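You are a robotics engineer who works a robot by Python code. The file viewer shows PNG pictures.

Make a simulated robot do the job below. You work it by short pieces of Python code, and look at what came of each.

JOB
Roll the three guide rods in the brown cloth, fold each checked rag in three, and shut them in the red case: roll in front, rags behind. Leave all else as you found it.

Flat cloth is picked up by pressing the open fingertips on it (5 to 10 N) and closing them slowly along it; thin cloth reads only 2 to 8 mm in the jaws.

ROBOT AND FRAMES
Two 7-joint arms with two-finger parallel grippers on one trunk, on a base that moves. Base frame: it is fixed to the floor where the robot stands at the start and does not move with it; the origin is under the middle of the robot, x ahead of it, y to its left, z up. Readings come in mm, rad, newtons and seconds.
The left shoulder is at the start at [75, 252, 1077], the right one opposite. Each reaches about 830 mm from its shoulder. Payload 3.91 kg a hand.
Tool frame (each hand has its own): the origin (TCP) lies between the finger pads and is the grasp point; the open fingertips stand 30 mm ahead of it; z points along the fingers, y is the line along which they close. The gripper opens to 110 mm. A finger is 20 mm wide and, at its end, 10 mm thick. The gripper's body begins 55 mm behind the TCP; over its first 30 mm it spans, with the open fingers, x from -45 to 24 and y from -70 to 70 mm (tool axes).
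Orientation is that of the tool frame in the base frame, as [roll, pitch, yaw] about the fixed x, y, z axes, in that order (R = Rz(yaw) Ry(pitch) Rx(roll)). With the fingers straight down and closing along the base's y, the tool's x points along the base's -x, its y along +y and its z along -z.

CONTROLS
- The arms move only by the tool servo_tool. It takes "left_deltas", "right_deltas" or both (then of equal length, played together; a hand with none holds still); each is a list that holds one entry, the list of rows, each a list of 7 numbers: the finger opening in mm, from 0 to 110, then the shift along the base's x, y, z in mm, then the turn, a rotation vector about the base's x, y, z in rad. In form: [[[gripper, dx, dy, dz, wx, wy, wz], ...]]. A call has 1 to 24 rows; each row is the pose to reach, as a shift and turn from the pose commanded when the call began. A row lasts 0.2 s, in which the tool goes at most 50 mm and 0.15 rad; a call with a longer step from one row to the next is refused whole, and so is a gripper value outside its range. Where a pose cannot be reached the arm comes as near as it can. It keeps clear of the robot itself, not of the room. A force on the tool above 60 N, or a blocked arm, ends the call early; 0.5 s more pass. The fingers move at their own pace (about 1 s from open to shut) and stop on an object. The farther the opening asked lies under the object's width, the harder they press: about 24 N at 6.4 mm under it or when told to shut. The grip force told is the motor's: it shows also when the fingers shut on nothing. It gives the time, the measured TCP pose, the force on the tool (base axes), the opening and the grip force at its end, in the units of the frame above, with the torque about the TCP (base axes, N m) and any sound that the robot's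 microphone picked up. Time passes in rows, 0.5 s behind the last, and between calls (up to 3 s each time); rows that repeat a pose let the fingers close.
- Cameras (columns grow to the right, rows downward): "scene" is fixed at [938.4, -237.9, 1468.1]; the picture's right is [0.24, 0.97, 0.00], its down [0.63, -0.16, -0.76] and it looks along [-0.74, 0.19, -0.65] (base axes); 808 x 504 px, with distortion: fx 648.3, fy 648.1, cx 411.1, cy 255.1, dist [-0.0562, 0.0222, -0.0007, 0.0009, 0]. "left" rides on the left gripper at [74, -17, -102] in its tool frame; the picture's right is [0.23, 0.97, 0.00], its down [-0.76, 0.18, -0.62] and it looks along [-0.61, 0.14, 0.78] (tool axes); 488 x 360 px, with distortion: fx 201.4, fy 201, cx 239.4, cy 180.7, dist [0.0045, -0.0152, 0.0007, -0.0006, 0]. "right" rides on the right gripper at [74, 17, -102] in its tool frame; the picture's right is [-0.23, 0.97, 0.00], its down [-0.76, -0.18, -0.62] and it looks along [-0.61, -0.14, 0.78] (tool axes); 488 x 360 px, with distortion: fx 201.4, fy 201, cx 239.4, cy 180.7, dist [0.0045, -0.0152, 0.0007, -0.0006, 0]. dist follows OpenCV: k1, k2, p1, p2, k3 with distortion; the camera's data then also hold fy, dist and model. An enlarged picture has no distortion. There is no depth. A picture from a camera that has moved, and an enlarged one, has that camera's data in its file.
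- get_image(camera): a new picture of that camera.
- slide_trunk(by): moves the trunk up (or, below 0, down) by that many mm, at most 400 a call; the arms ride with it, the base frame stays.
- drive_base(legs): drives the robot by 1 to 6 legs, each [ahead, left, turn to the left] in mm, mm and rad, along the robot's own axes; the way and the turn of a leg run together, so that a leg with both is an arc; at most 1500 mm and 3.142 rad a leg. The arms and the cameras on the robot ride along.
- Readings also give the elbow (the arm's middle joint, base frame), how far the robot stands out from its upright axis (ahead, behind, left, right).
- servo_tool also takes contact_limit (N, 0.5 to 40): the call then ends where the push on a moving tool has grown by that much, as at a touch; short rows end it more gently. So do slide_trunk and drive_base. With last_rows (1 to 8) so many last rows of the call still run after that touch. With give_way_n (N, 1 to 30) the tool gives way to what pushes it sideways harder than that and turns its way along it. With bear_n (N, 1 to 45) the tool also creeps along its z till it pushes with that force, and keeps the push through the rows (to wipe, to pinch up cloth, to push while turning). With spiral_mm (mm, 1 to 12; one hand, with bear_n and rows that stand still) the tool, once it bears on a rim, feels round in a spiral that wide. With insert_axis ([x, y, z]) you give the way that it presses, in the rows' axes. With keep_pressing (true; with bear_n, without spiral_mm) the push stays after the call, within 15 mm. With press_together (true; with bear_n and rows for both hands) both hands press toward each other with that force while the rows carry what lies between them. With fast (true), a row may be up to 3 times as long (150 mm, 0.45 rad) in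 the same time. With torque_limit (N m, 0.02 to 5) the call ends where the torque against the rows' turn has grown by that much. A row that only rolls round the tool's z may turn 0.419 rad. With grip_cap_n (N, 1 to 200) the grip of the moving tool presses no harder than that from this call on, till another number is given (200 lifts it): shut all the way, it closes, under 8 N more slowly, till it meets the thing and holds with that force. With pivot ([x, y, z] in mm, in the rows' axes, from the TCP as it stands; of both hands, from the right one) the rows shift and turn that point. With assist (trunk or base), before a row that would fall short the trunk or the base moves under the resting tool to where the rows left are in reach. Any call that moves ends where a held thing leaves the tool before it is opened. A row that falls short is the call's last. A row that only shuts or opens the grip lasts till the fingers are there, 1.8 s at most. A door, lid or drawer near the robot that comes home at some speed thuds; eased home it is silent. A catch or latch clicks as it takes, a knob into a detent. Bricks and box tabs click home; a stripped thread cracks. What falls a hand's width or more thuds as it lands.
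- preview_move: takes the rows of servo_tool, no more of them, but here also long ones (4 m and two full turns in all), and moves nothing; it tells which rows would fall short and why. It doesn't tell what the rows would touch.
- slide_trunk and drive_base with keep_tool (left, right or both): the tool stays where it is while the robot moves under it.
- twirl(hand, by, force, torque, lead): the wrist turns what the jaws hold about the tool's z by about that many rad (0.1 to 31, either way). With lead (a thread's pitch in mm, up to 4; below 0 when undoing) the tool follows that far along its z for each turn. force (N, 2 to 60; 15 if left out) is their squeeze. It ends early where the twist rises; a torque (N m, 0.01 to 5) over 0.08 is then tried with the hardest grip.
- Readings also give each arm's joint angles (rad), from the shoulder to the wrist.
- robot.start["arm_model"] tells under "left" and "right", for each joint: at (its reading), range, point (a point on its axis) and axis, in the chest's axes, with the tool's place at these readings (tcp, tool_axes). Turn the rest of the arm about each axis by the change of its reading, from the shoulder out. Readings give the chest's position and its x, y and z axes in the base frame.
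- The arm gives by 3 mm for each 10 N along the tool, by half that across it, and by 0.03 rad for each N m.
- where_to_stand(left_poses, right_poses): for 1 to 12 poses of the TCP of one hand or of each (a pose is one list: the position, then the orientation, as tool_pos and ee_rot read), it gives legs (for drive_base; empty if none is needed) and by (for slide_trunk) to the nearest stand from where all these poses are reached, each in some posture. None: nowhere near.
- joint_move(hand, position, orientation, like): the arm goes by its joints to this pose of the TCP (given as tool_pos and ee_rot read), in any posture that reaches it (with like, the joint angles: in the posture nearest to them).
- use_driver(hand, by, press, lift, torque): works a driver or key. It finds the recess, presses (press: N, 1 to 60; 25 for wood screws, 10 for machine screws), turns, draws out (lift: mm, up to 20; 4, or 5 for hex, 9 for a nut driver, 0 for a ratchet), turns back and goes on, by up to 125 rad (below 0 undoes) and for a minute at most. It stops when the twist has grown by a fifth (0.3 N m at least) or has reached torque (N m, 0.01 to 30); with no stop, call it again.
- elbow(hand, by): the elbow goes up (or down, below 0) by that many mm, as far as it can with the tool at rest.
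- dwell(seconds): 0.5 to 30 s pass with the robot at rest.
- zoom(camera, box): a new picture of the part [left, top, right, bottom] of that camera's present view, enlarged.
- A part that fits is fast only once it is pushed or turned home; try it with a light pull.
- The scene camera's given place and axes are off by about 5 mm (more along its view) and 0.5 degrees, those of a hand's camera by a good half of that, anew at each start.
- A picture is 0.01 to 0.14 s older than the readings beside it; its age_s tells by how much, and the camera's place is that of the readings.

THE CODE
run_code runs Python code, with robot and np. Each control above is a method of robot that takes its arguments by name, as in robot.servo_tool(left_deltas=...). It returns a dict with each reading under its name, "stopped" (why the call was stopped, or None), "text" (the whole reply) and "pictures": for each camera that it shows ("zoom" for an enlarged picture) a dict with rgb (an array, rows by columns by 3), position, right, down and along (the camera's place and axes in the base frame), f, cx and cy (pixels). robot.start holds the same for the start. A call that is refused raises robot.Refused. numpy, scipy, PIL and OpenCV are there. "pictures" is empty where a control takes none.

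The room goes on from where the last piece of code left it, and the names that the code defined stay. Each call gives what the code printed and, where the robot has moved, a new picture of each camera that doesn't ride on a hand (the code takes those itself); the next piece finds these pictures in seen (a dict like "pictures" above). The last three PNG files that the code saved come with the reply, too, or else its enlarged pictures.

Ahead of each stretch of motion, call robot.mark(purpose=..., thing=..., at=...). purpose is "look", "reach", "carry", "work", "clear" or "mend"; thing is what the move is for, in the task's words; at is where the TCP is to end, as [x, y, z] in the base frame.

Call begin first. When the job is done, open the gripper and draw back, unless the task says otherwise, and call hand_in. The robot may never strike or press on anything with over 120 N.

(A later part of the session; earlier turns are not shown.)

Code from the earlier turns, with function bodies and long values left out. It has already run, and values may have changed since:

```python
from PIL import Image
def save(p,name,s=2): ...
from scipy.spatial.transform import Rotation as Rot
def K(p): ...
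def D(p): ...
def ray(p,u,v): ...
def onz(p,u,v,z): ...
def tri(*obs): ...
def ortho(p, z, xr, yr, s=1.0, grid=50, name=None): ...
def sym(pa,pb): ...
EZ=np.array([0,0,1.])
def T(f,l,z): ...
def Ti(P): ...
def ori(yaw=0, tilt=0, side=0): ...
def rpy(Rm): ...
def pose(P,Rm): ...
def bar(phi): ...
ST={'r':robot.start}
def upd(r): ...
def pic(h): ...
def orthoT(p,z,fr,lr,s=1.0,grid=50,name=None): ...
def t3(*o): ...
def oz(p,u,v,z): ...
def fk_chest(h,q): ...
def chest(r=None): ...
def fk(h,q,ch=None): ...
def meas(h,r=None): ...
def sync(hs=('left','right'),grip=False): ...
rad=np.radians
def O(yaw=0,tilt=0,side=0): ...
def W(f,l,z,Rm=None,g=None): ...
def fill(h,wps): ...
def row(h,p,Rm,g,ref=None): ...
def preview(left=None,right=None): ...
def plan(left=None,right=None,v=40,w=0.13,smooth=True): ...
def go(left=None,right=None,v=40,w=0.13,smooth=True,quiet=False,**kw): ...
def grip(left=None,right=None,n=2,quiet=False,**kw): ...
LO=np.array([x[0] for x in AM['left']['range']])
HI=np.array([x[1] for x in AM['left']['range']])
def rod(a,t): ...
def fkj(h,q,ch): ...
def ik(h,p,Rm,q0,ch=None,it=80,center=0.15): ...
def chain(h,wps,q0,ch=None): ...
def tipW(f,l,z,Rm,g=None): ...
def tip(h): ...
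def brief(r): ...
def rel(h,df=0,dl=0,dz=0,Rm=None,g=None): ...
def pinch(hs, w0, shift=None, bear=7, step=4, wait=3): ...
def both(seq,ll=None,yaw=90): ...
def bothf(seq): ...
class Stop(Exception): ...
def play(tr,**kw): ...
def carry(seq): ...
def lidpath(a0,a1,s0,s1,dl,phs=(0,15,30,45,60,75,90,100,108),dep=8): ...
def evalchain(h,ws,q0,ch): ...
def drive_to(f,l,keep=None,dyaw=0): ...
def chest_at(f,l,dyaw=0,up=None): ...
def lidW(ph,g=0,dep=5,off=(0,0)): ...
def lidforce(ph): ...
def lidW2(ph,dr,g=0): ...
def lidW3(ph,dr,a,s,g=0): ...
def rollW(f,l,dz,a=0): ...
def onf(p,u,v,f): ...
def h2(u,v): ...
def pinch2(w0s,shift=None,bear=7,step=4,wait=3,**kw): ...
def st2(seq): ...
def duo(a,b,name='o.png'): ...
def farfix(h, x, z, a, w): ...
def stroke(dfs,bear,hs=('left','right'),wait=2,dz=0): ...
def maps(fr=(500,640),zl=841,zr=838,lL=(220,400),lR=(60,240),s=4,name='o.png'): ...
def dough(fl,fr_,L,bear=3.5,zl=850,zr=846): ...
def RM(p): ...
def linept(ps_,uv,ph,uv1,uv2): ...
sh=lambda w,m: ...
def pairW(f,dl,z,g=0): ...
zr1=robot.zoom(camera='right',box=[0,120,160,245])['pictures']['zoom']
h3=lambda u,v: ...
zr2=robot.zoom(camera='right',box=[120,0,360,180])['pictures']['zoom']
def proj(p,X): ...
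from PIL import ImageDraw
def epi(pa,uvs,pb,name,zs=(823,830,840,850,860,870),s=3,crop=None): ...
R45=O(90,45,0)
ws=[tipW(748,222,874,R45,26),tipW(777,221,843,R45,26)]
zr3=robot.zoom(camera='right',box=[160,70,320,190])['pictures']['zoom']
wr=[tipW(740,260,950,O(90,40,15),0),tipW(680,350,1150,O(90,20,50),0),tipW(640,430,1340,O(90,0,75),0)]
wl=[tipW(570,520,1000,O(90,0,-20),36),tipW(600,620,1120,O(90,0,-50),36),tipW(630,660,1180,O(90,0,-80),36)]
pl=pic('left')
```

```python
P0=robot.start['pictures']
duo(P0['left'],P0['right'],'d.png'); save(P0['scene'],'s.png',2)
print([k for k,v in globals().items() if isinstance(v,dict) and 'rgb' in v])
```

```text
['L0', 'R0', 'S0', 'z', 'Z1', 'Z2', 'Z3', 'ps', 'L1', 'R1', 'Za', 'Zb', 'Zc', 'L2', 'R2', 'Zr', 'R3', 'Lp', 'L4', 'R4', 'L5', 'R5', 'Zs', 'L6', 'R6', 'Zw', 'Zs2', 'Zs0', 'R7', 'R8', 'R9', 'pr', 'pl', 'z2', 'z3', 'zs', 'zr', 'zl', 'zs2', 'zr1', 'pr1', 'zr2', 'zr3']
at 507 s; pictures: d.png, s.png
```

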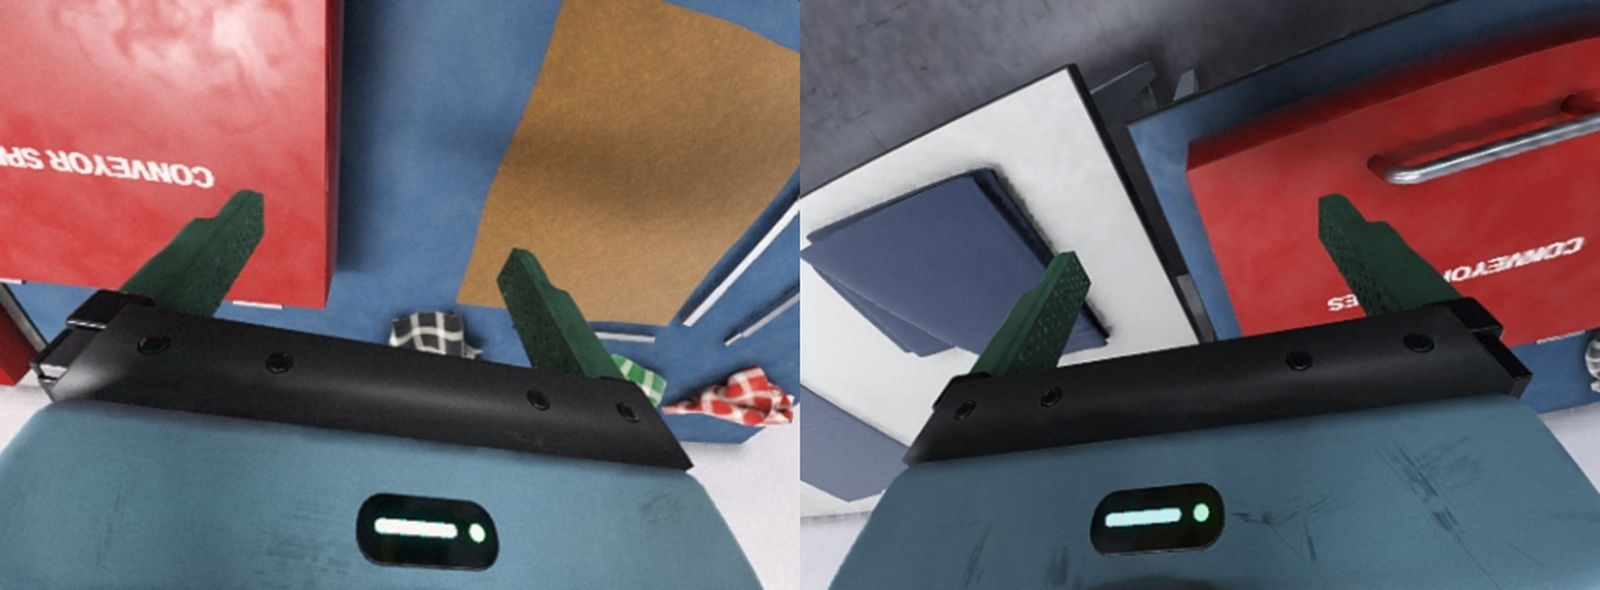

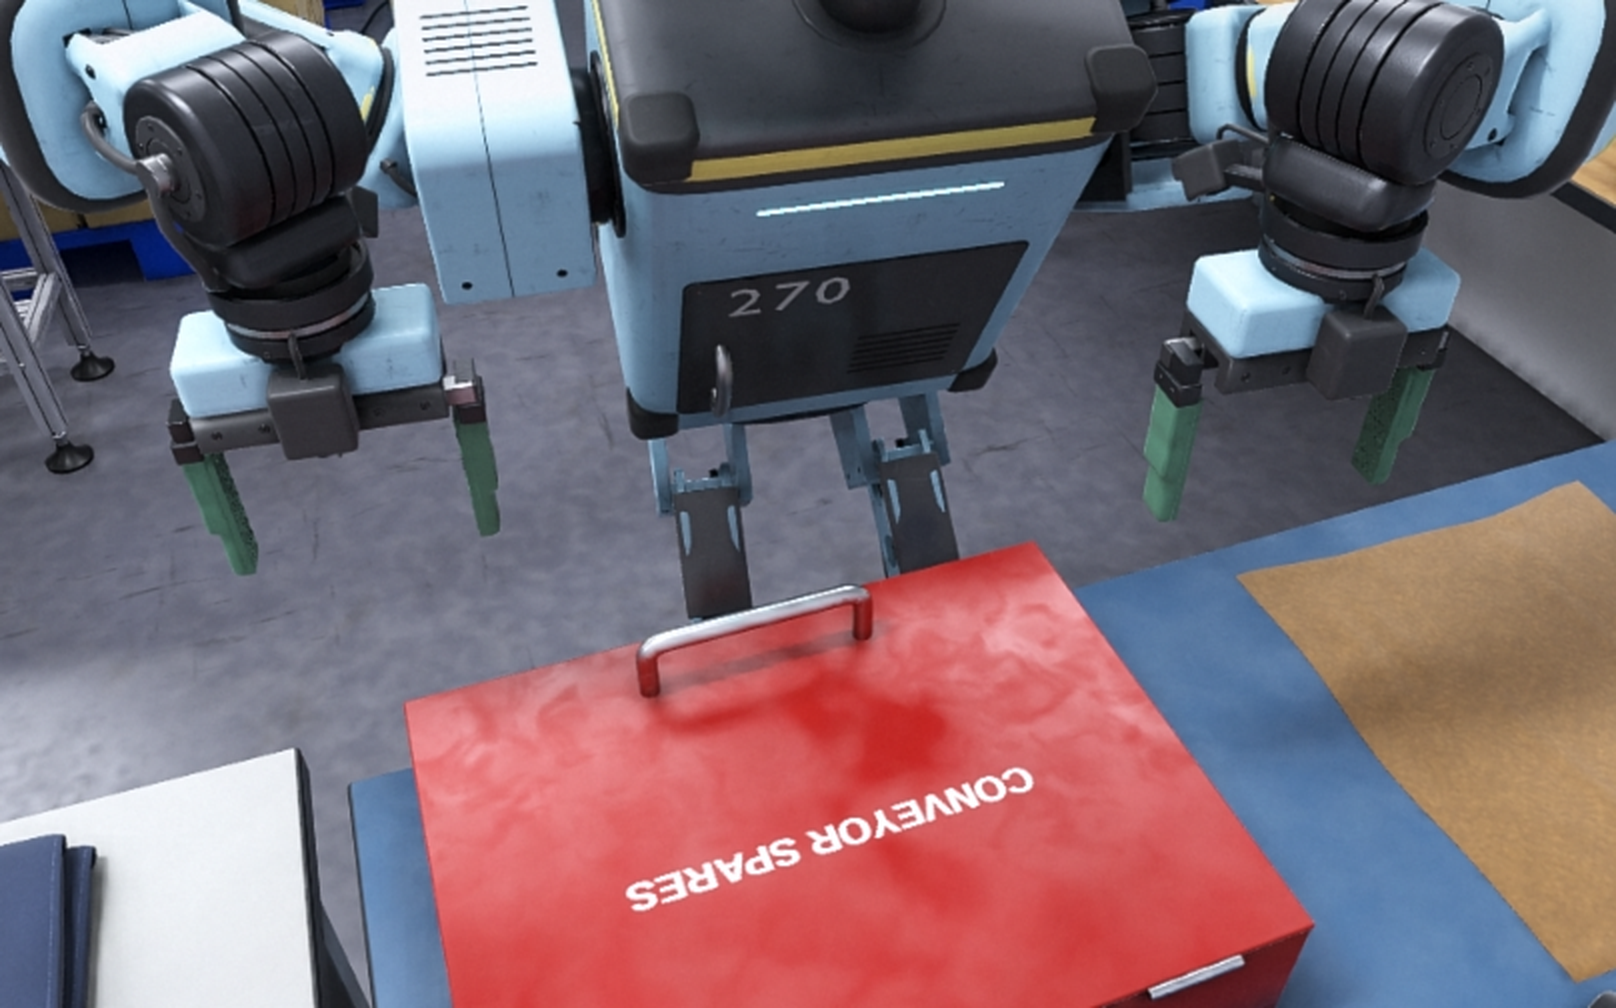

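```python
for uv in [(1460,335),(1600,440)]: print(oz(P0['scene'],*h2(*uv),0))
for uv in [(1360,70),(1610,222)]: print([oz(P0['scene'],*h2(*uv),z).tolist() for z in (750,850,950)])
ims=[globals()[k]['rgb'] for k in ('L1','L2','Lp','L4','L5','L6')]
print([i.shape for i in ims])
Image.fromarray(np.vstack([np.hstack(ims[:3]),np.hstack(ims[3:])]).astype(np.uint8)).save('d.png')
```

```text
[-781.  1711.8    0. ]
[-394.  1712.3    0. ]
[[-538.4, 1025.2, 750.0], [-336.8, 836.0, 850.0], [-135.3, 646.9, 950.0]]
[[-55.6, 1011.6, 750.0], [78.7, 824.3, 850.0], [213.1, 637.1, 950.0]]
[(360, 488, 3), (360, 488, 3), (360, 488, 3), (360, 488, 3), (360, 488, 3), (360, 488, 3)]
at 507 s; pictures: d.png
```

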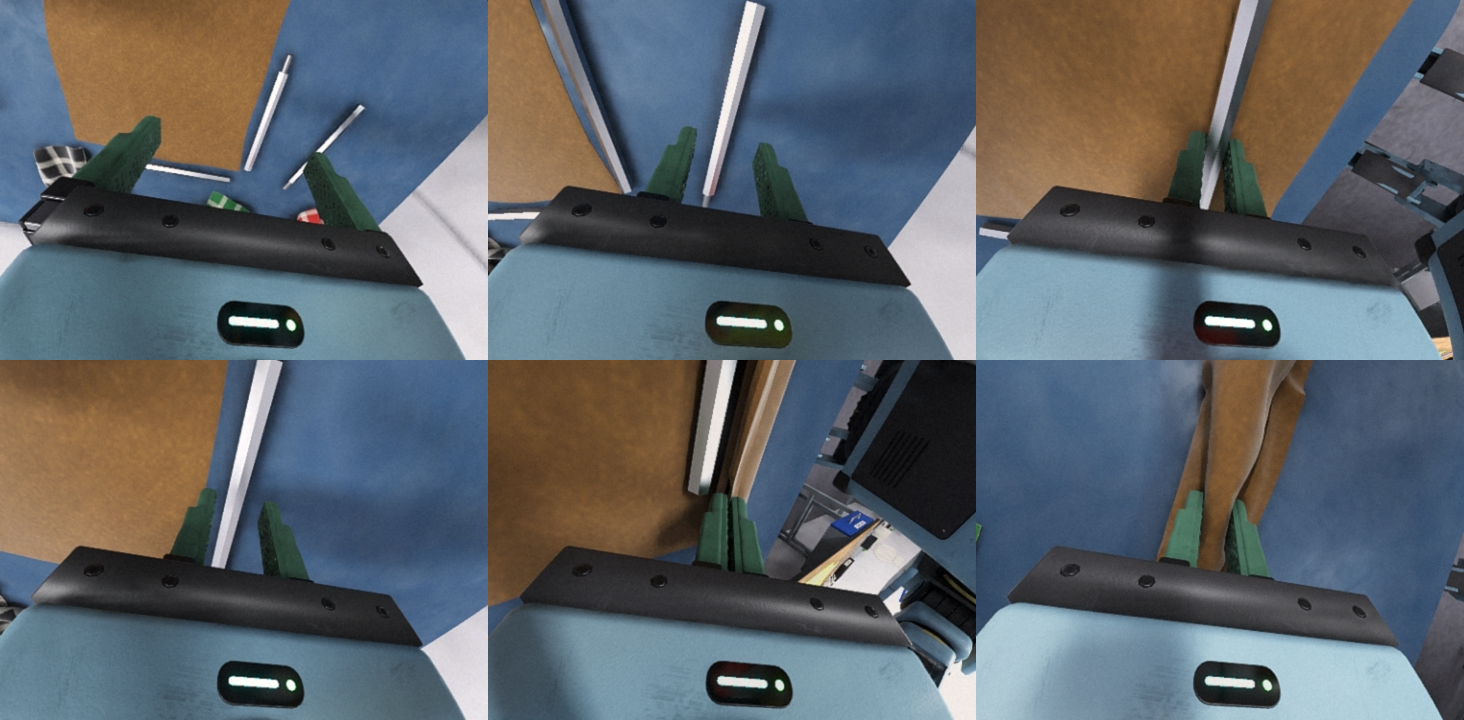

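```python
robot.mark(purpose='work',thing='black checked rag (lift by a corner to open it out)',at=T(640,400,1348).tolist())
r=go(left=wl,right=wr,v=[28,40,40])
pl=pic('left'); pr=pic('right'); save(pl,'l.png',3); save(pr,'r.png',2)
```

```text
t=510.7 left: T[ 630.1  688.9 1185.3] tip[ 630.1  659.3 1180.1] w=36.2 g=0.1 F=[-1.5  0.2  1.3] q=[1.13, 1.26, -0.95, 1.79, -0.39, 1.13, -1.4] el=[ 343.  988. 1199.]
   right: T[ 639.8  400.6 1348.4] tip[ 639.7  429.6 1340.7] w=1.9 g=23.5 F=[ 0.2 -0.6 -0.2] q=[1.68, 0.69, -1.06, 1.82, 2.23, -0.84, -0.52] el=[ 499.  -18. 1255.]
at 511 s; pictures: scene, l.png, r.png
```

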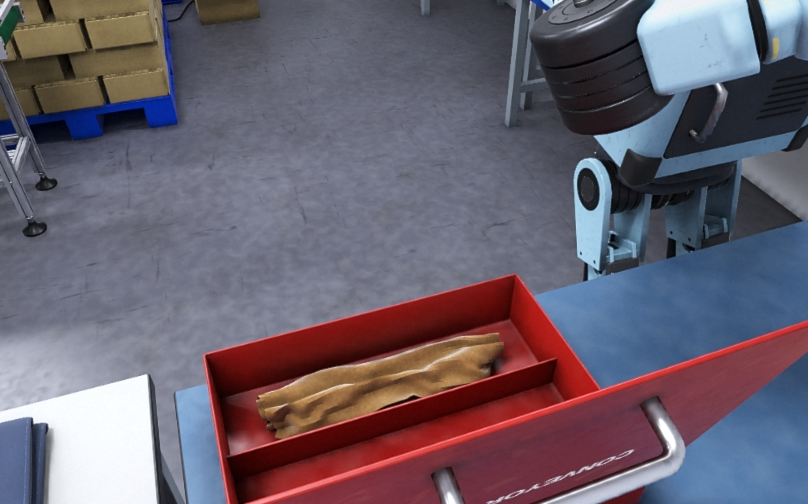

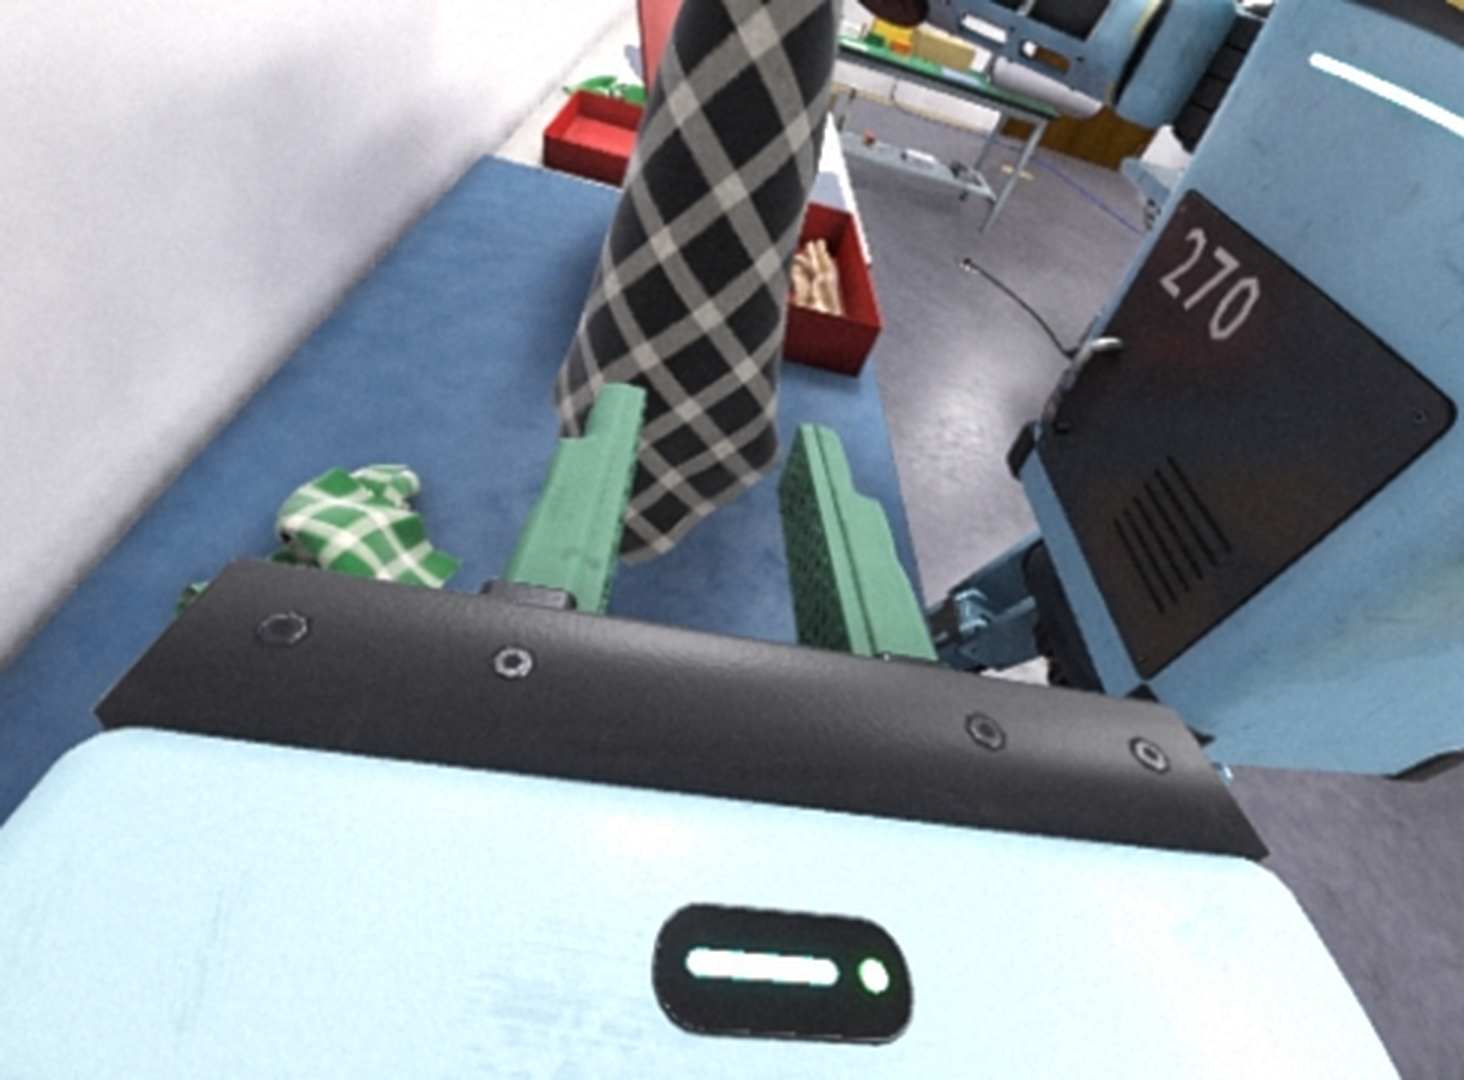

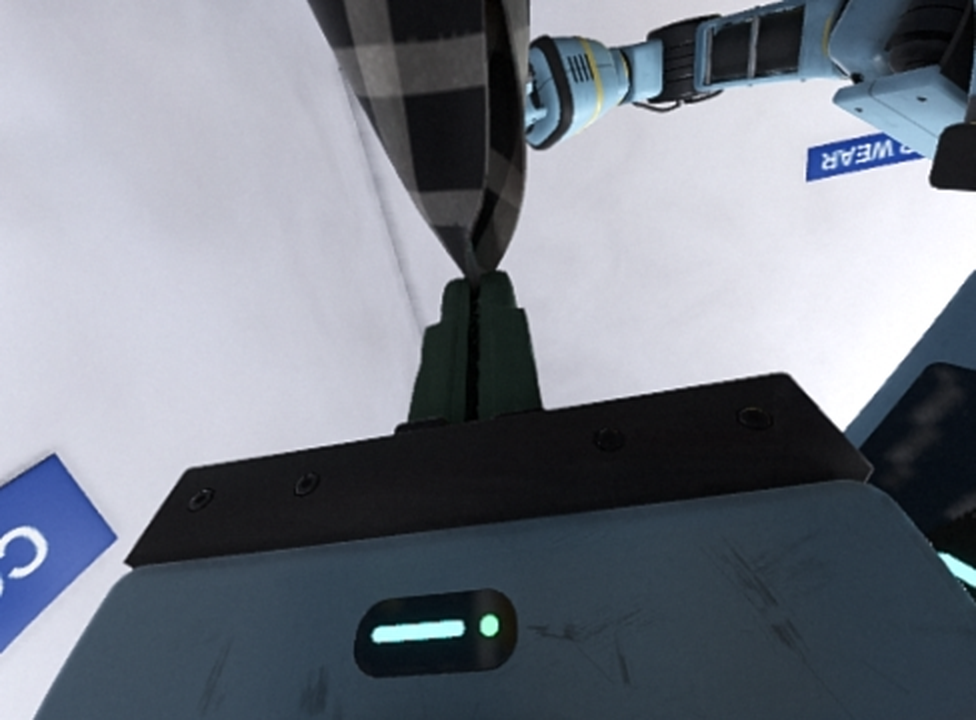

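```python
def onl(p,u,v,l):
    o,d=ray(p,u,v); o=Ti(o); d=Ti(d); return (o+d*(l-o[1])/d[1]).round(1)
for uv in [(635,560),(778,465),(555,395),(730,190),(790,130),(665,245),(685,100)]: print(uv,[onl(pl,*h3(*uv),l).tolist() for l in (420,445,470)])
for sd,z in [(45,1320),(30,1300),(15,1300),(0,1290),(0,1250)]:
    ws=[tipW(640,410,z,O(90,0,sd),0)]
    print(sd,z); chain('right',ws,ST['r']['right_joint angles']); preview(right=ws)
```

```text
(635, 560) [[642.4, 420.0, 835.7], [642.7, 445.0, 866.4], [643.1, 470.0, 897.2]]
(778, 465) [[548.6, 420.0, 981.0], [555.5, 445.0, 1001.6], [562.4, 470.0, 1022.2]]
(555, 395) [[719.6, 420.0, 1002.7], [714.6, 445.0, 1021.8], [709.5, 470.0, 1040.9]]
(730, 190) [[630.3, 420.0, 1160.5], [631.5, 445.0, 1168.6], [632.7, 470.0, 1176.6]]
(790, 130) [[607.5, 420.0, 1194.5], [610.3, 445.0, 1200.2], [613.1, 470.0, 1205.9]]
(665, 245) [[659.9, 420.0, 1123.6], [659.0, 445.0, 1134.2], [658.1, 470.0, 1144.9]]
(685, 100) [[661.3, 420.0, 1194.6], [660.3, 445.0, 1200.3], [659.3, 470.0, 1205.9]]
45 1320
   [ 640.  389. 1341.] [ 1.87  0.54 -1.08  1.66  2.03 -1.38 -0.32] err 0 margin 0.63 [ 519.   24. 1310.]
every row is in reach
30 1300
   [ 640.  395. 1326.] [ 2.05  0.47 -1.29  1.58  2.07 -1.48 -0.33] err 0 margin 0.53 [ 517.   49. 1361.]
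every row is in reach
15 1300
   [ 640.  402. 1329.] [ 2.25  0.33 -1.51  1.45  2.14 -1.6  -0.37] err 0 margin 0.41 [ 506.   92. 1417.]
every row is in reach
0 1290
   [ 640.  410. 1320.] [ 2.39  0.17 -1.74  1.33  2.22 -1.69 -0.43] err 0 margin 0.32 [ 491.  145. 1455.]
every row is in reach
0 1250
   [ 640.  410. 1280.] [ 2.31  0.2  -1.71  1.43  2.14 -1.64 -0.37] err 0 margin 0.37 [ 505.  135. 1433.]
every row is in reach
at 515 s; pictures: scene
```

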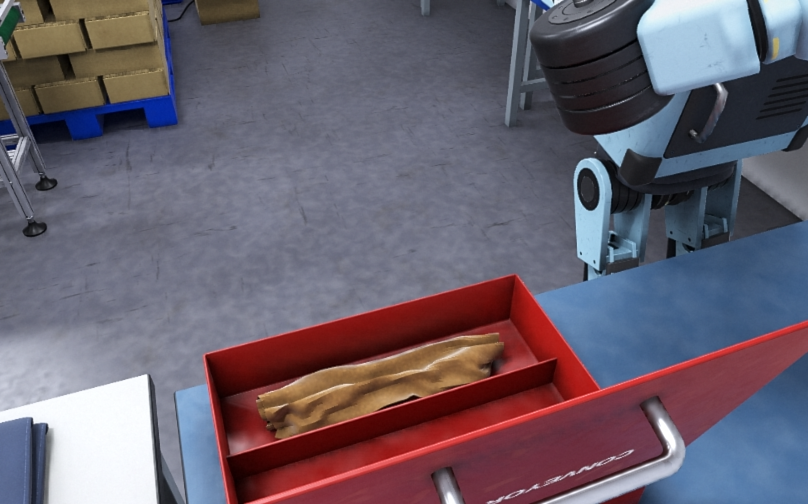

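```python
r=go(right=[tipW(640,415,1312,O(90,0,8),0)],w=0.14)
pl=pic('left'); pr=pic('right'); save(pl,'l.png',3); save(pr,'r.png',3)
```

```text
t=520.7 left: T[ 630.3  688.8 1184.9] tip[ 630.3  659.3 1179.7] w=36.2 g=0.1 F=[-1.3  0.   1.4] q=[1.13, 1.26, -0.95, 1.79, -0.39, 1.13, -1.4] el=[ 343.  988. 1198.]
   right: T[ 640.3  409.6 1341.9] tip[ 640.3  413.8 1312.2] w=1.9 g=23.7 F=[ 0.2  0.2 -0.8] q=[2.24, 0.23, -1.45, 1.34, 2.08, -1.77, -0.35] el=[ 512.  125. 1419.]
at 521 s; pictures: scene, l.png, r.png
```

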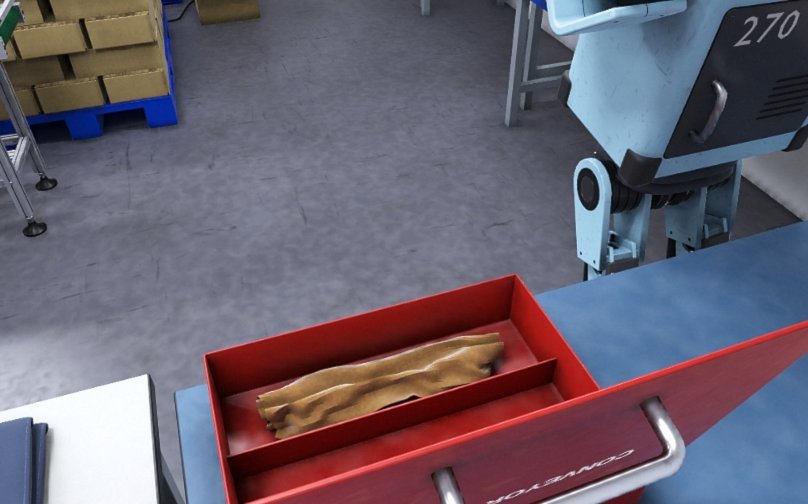

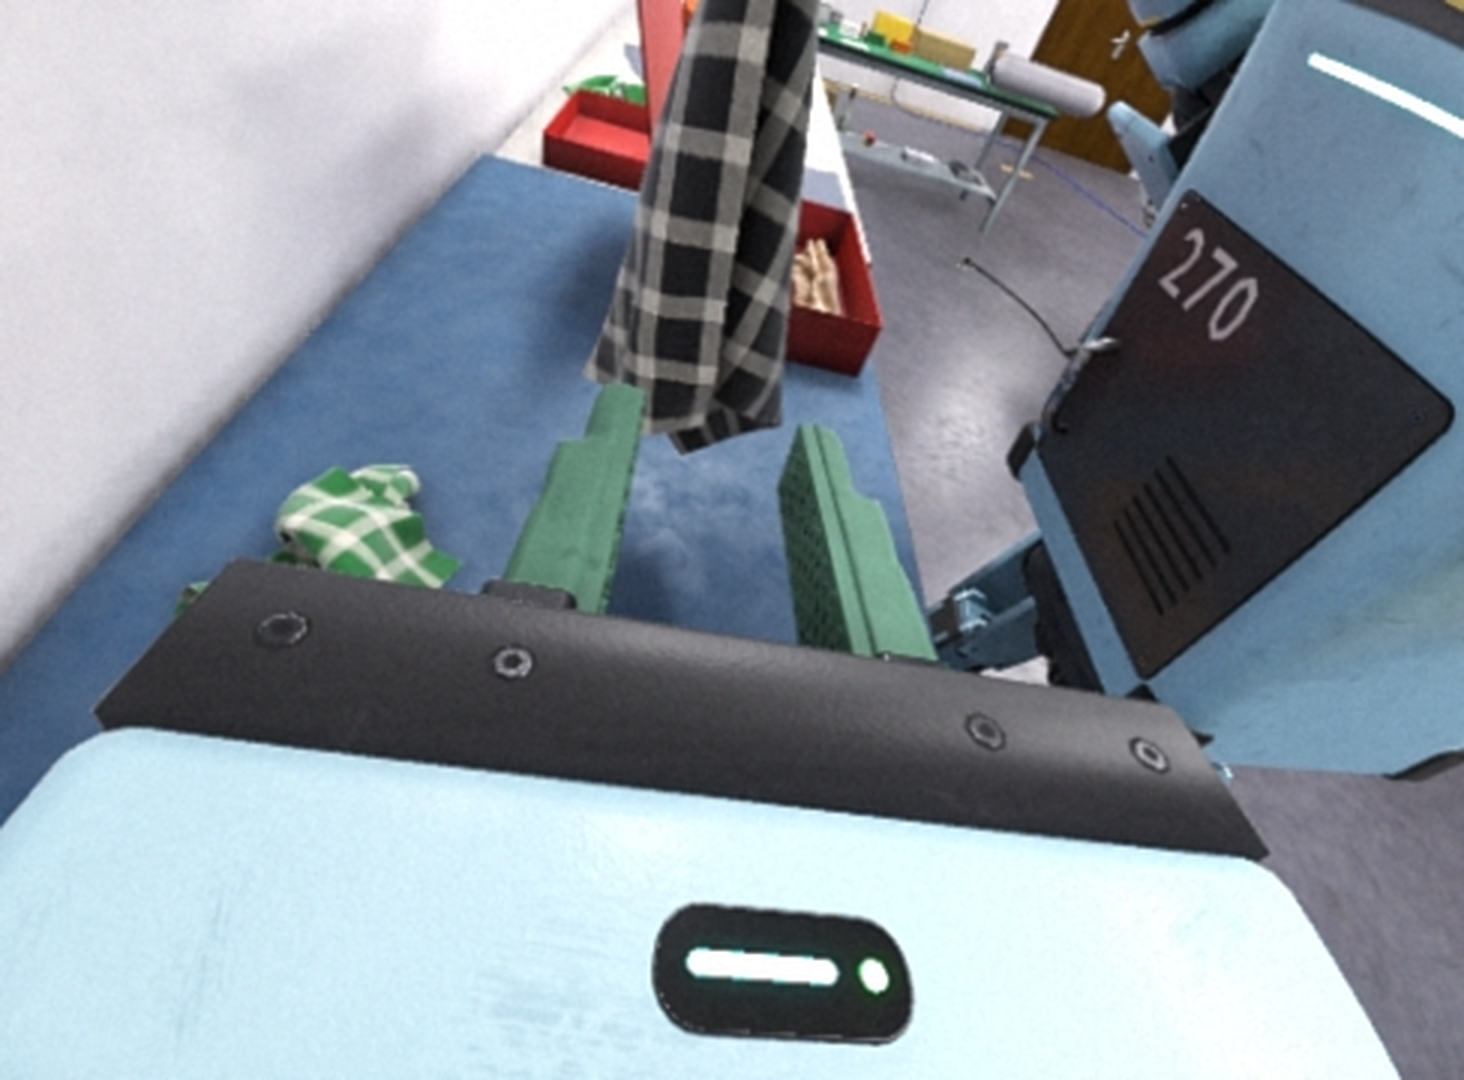

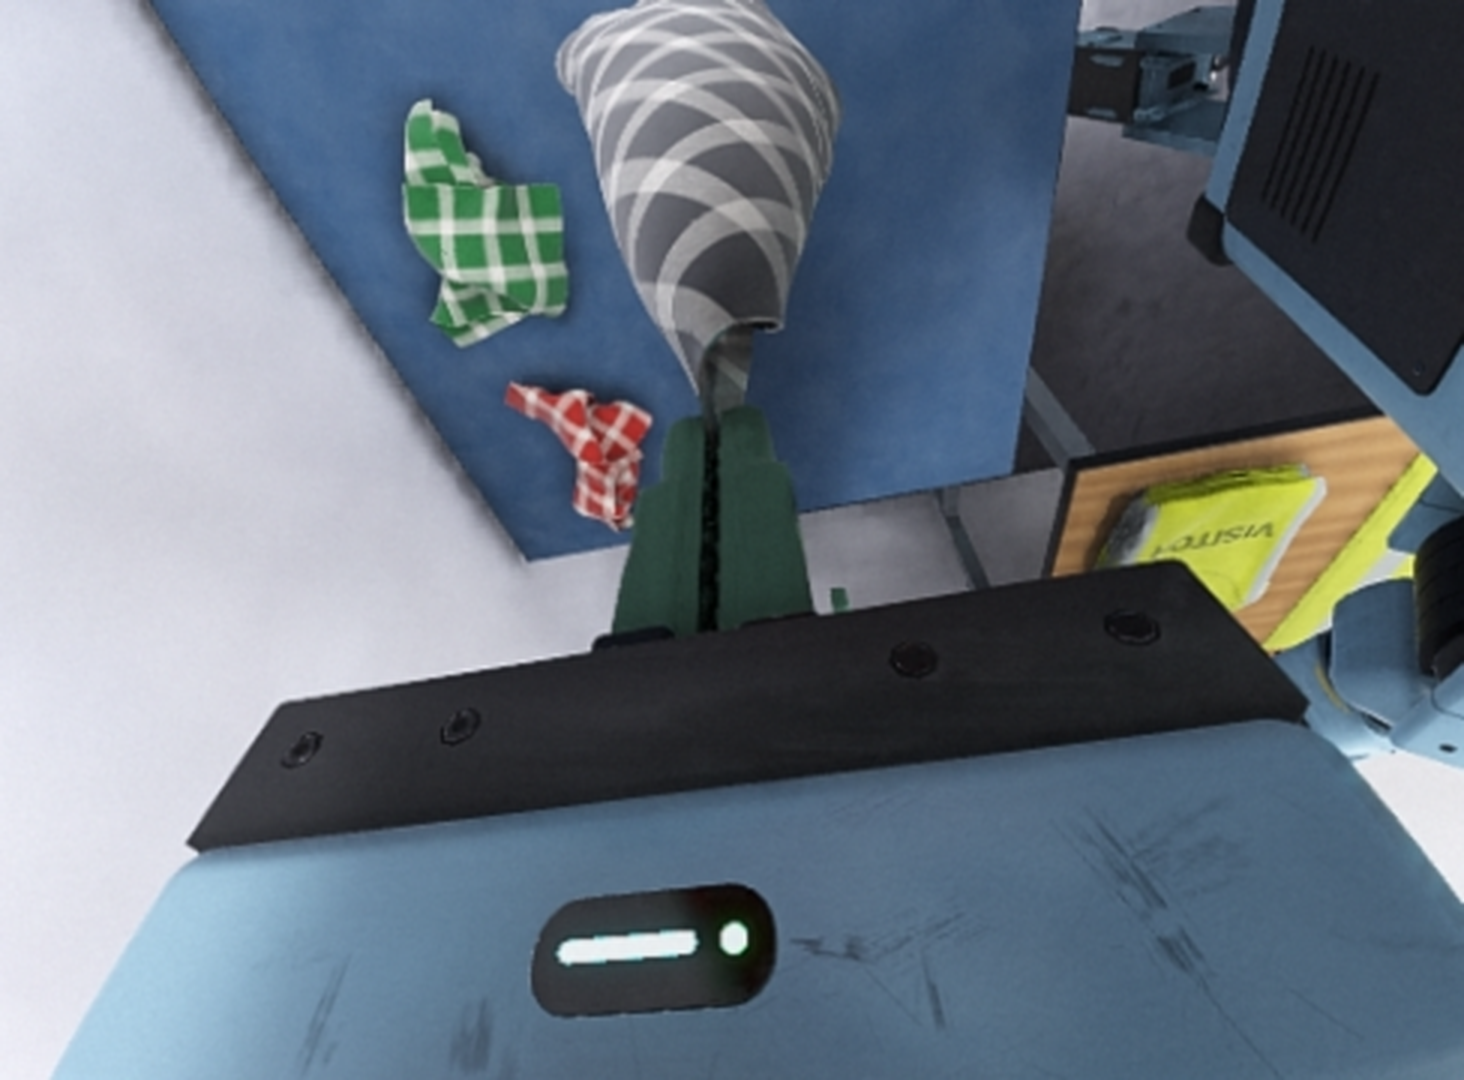

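```python
zl1=robot.zoom(camera='left',box=[150,20,330,160])['pictures']['zoom']; save(zl1,'z.png',3); pl1=pl
```

```text
at 524 s; pictures: z.png
```

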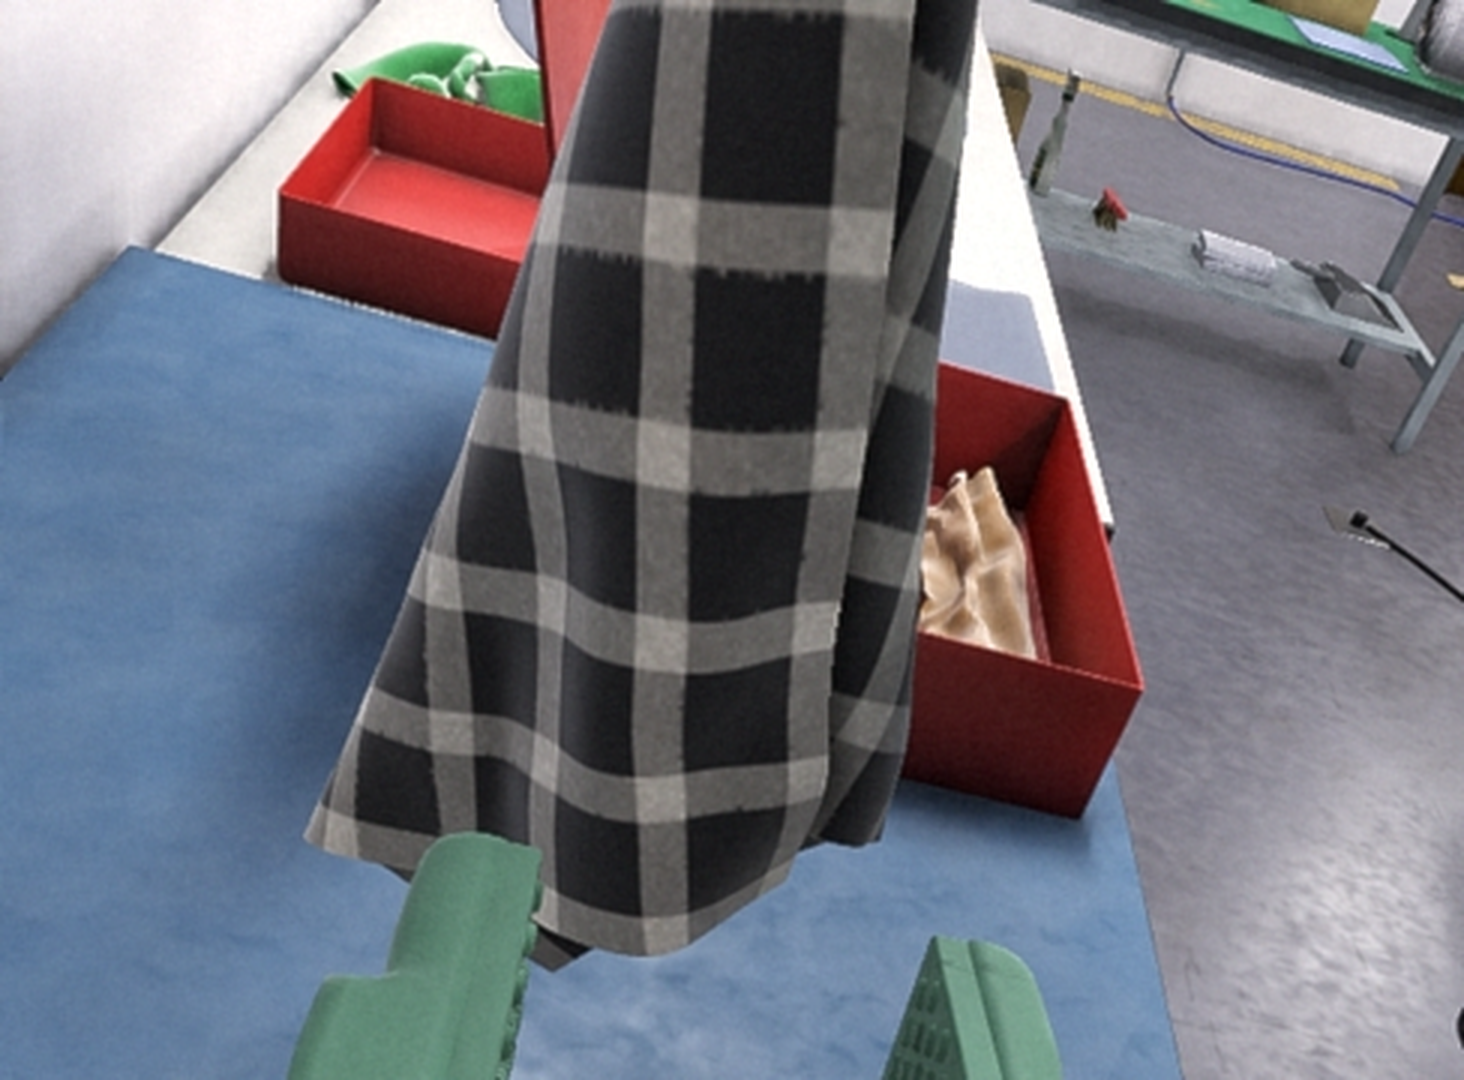

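```python
zl1=robot.zoom(camera='left',box=[150,20,330,160])['pictures']['zoom']; pr=pic('right')
zl1b=robot.zoom(camera='left',box=[150,20,330,160])['pictures']['zoom']
duo(zl1,zl1b,'d.png'); save(pr,'r.png',2)
for nm,uv in dict(B=(790,880),bulge=(650,955),far=(305,838),near=(882,840),C=(555,970),e1=(835,650),e2=(890,240)).items(): print(nm,[onl(zl1,*h3(*uv),l).tolist() for l in (340,380,420,460)])
```

```text
B [[575.5, 340.0, 975.1], [582.0, 380.0, 1002.5], [588.6, 420.0, 1030.0], [595.2, 460.0, 1057.5]]
bulge [[615.8, 340.0, 931.5], [618.7, 380.0, 963.0], [621.5, 420.0, 994.4], [624.4, 460.0, 1025.9]]
far [[738.0, 340.0, 950.1], [729.7, 380.0, 979.9], [721.4, 420.0, 1009.7], [713.1, 460.0, 1039.4]]
near [[550.0, 340.0, 998.0], [558.9, 380.0, 1023.4], [567.8, 420.0, 1048.8], [576.6, 460.0, 1074.2]]
C [[647.9, 340.0, 916.0], [647.9, 380.0, 948.9], [647.8, 420.0, 981.8], [647.7, 460.0, 1014.7]]
e1 [[583.2, 340.0, 1058.0], [589.1, 380.0, 1077.9], [594.9, 420.0, 1097.8], [600.8, 460.0, 1117.7]]
e2 [[599.3, 340.0, 1164.0], [603.7, 380.0, 1174.2], [608.1, 420.0, 1184.4], [612.5, 460.0, 1194.6]]
at 528 s; pictures: d.png, r.png
```

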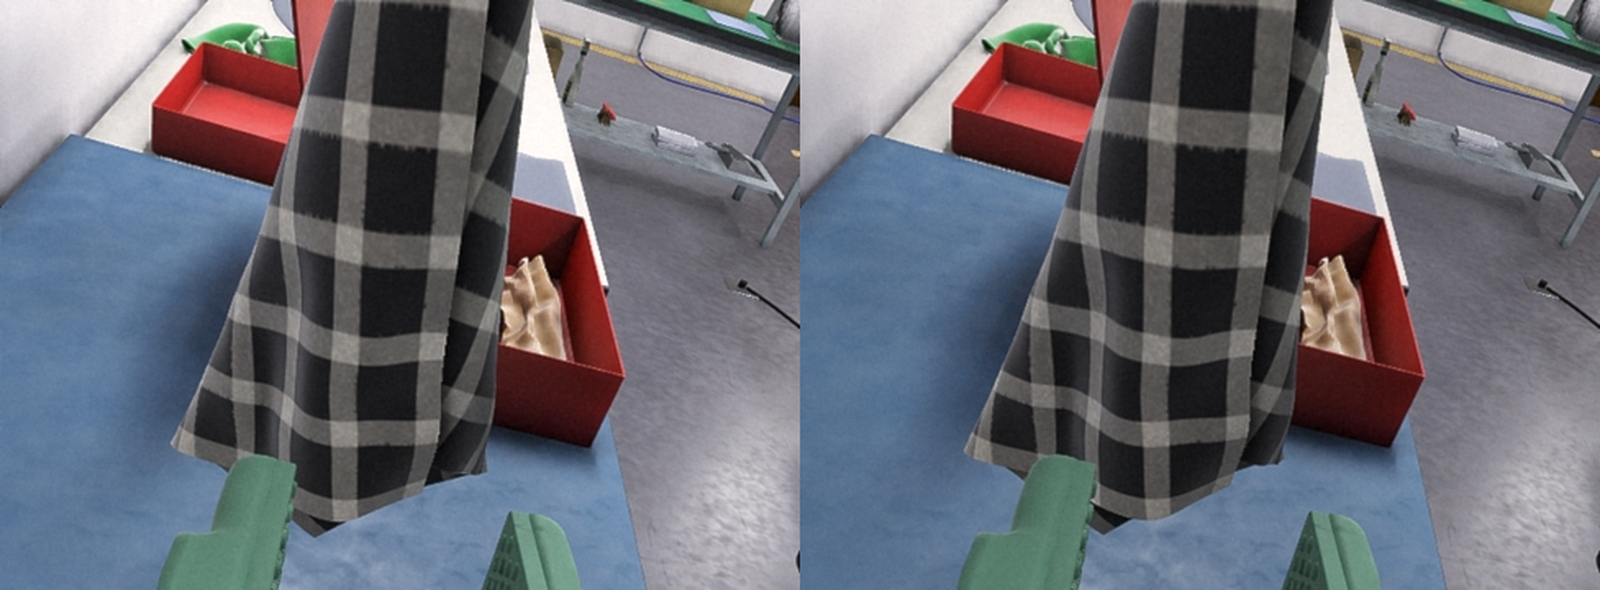

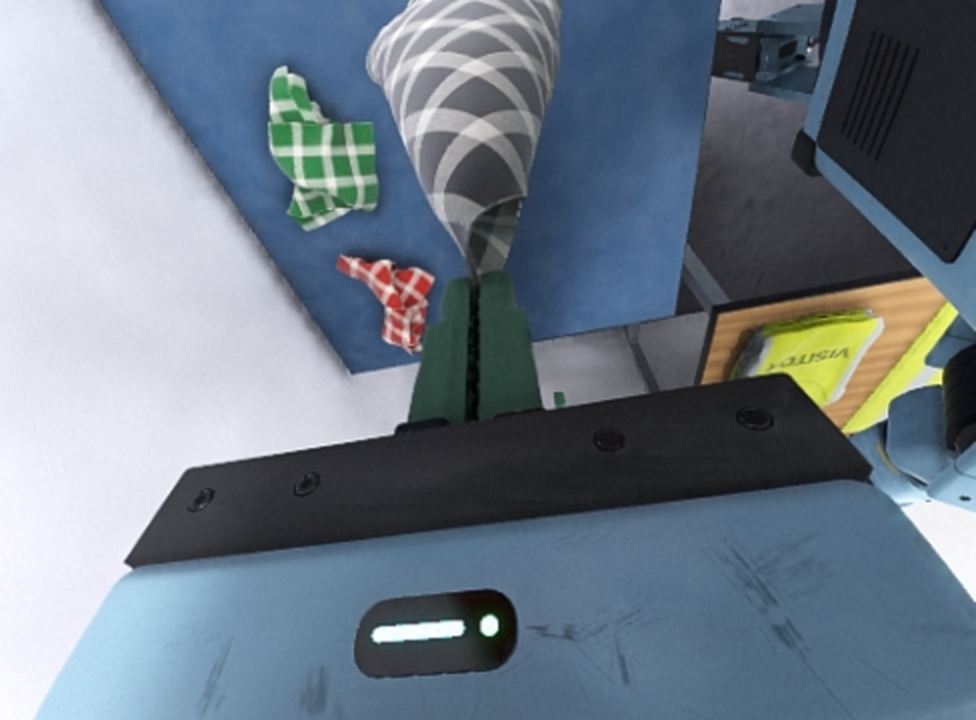

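```python
robot.mark(purpose='reach',thing='second corner of the black checked rag',at=T(650,490,1020).tolist())
Rr=Rot.from_rotvec(EZ*rad(-120)).as_matrix()@O(90,0,8)
Rm_=Rot.from_rotvec(EZ*rad(-60)).as_matrix()@O(90,0,8)
wr=[tipW(640,415,1316,Rm_,0),tipW(640,415,1320,Rr,0)]
wl=[tipW(640,630,1120,O(90,0,-76),36),tipW(645,585,1070,O(90,0,-72),36)]
chain('right',wr,ST['r']['right_joint angles']); chain('left',wl+[tipW(650,455,1020,O(90,0,-72),36)],ST['r']['left_joint angles'])
preview(left=wl,right=wr)
```

```text
[ 636.  413. 1346.] [ 2.41  0.22 -1.64  1.4   2.13 -1.65  0.68] err 0 margin 0.36 [ 486.  129. 1459.]
   [ 636.  417. 1350.] [ 2.49  0.12 -1.76  1.31  2.18 -1.71  1.66] err 0 margin 0.30 [ 471.  162. 1480.]
   [ 640.  659. 1127.] [ 0.96  1.14 -0.83  1.78 -0.6   1.09 -1.35] err 0 margin 0.73 [ 359.  971. 1157.]
   [ 645.  614. 1079.] [ 0.95  1.04 -0.9   1.8  -0.78  1.   -1.3 ] err 0 margin 0.72 [ 380.  952. 1133.]
   [ 650.  484. 1029.] [ 1.01  0.76 -1.11  1.77 -1.01  0.75 -1.17] err 0 margin 0.74 [ 436.  887. 1093.]
every row is in reach
at 528 s; pictures: scene
```

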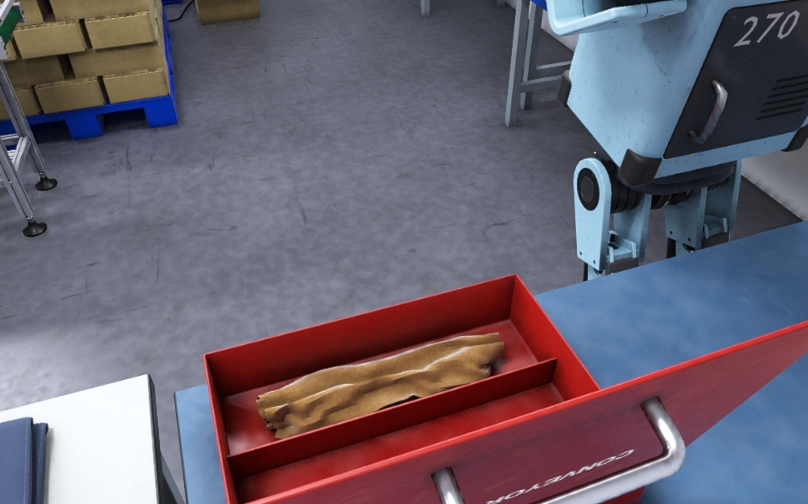

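```python
r=go(left=wl,right=wr,w=0.13)
```

```text
t=532.4 left: T[ 645.   612.9 1079.1] tip[ 645.   584.4 1069.8] w=36.2 g=0.0 F=[-1.2  0.3  1.5] q=[1.08, 1.08, -1.08, 1.8, -0.68, 0.94, -1.37] el=[ 385.  958. 1155.]
   right: T[ 637.1  416.3 1349.7] tip[ 640.7  414.3 1320. ] w=1.9 g=24.2 F=[-0.1 -0.1 -0.6] q=[2.54, 0.11, -1.83, 1.31, 2.24, -1.66, 1.63] el=[ 462.  164. 1490.]
at 533 s; pictures: scene
```

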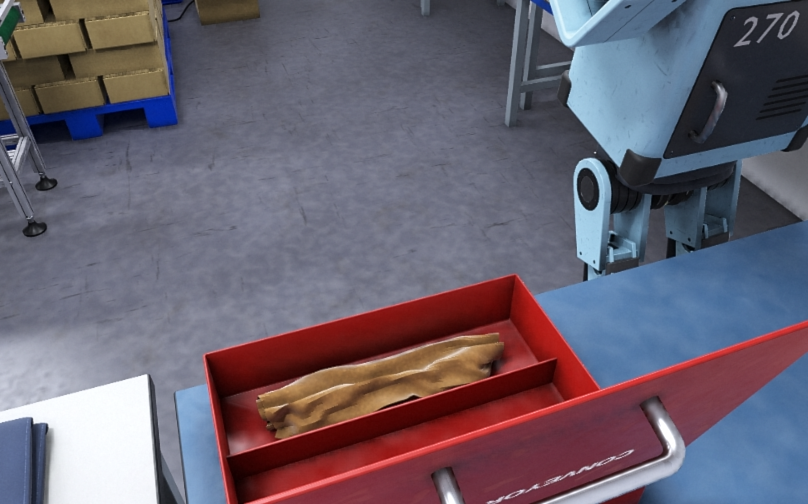

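```python
pl=pic('left'); pr=pic('right'); save(pl,'l.png',3); save(pr,'r.png',3)
```

```text
at 534 s; pictures: l.png, r.png
```

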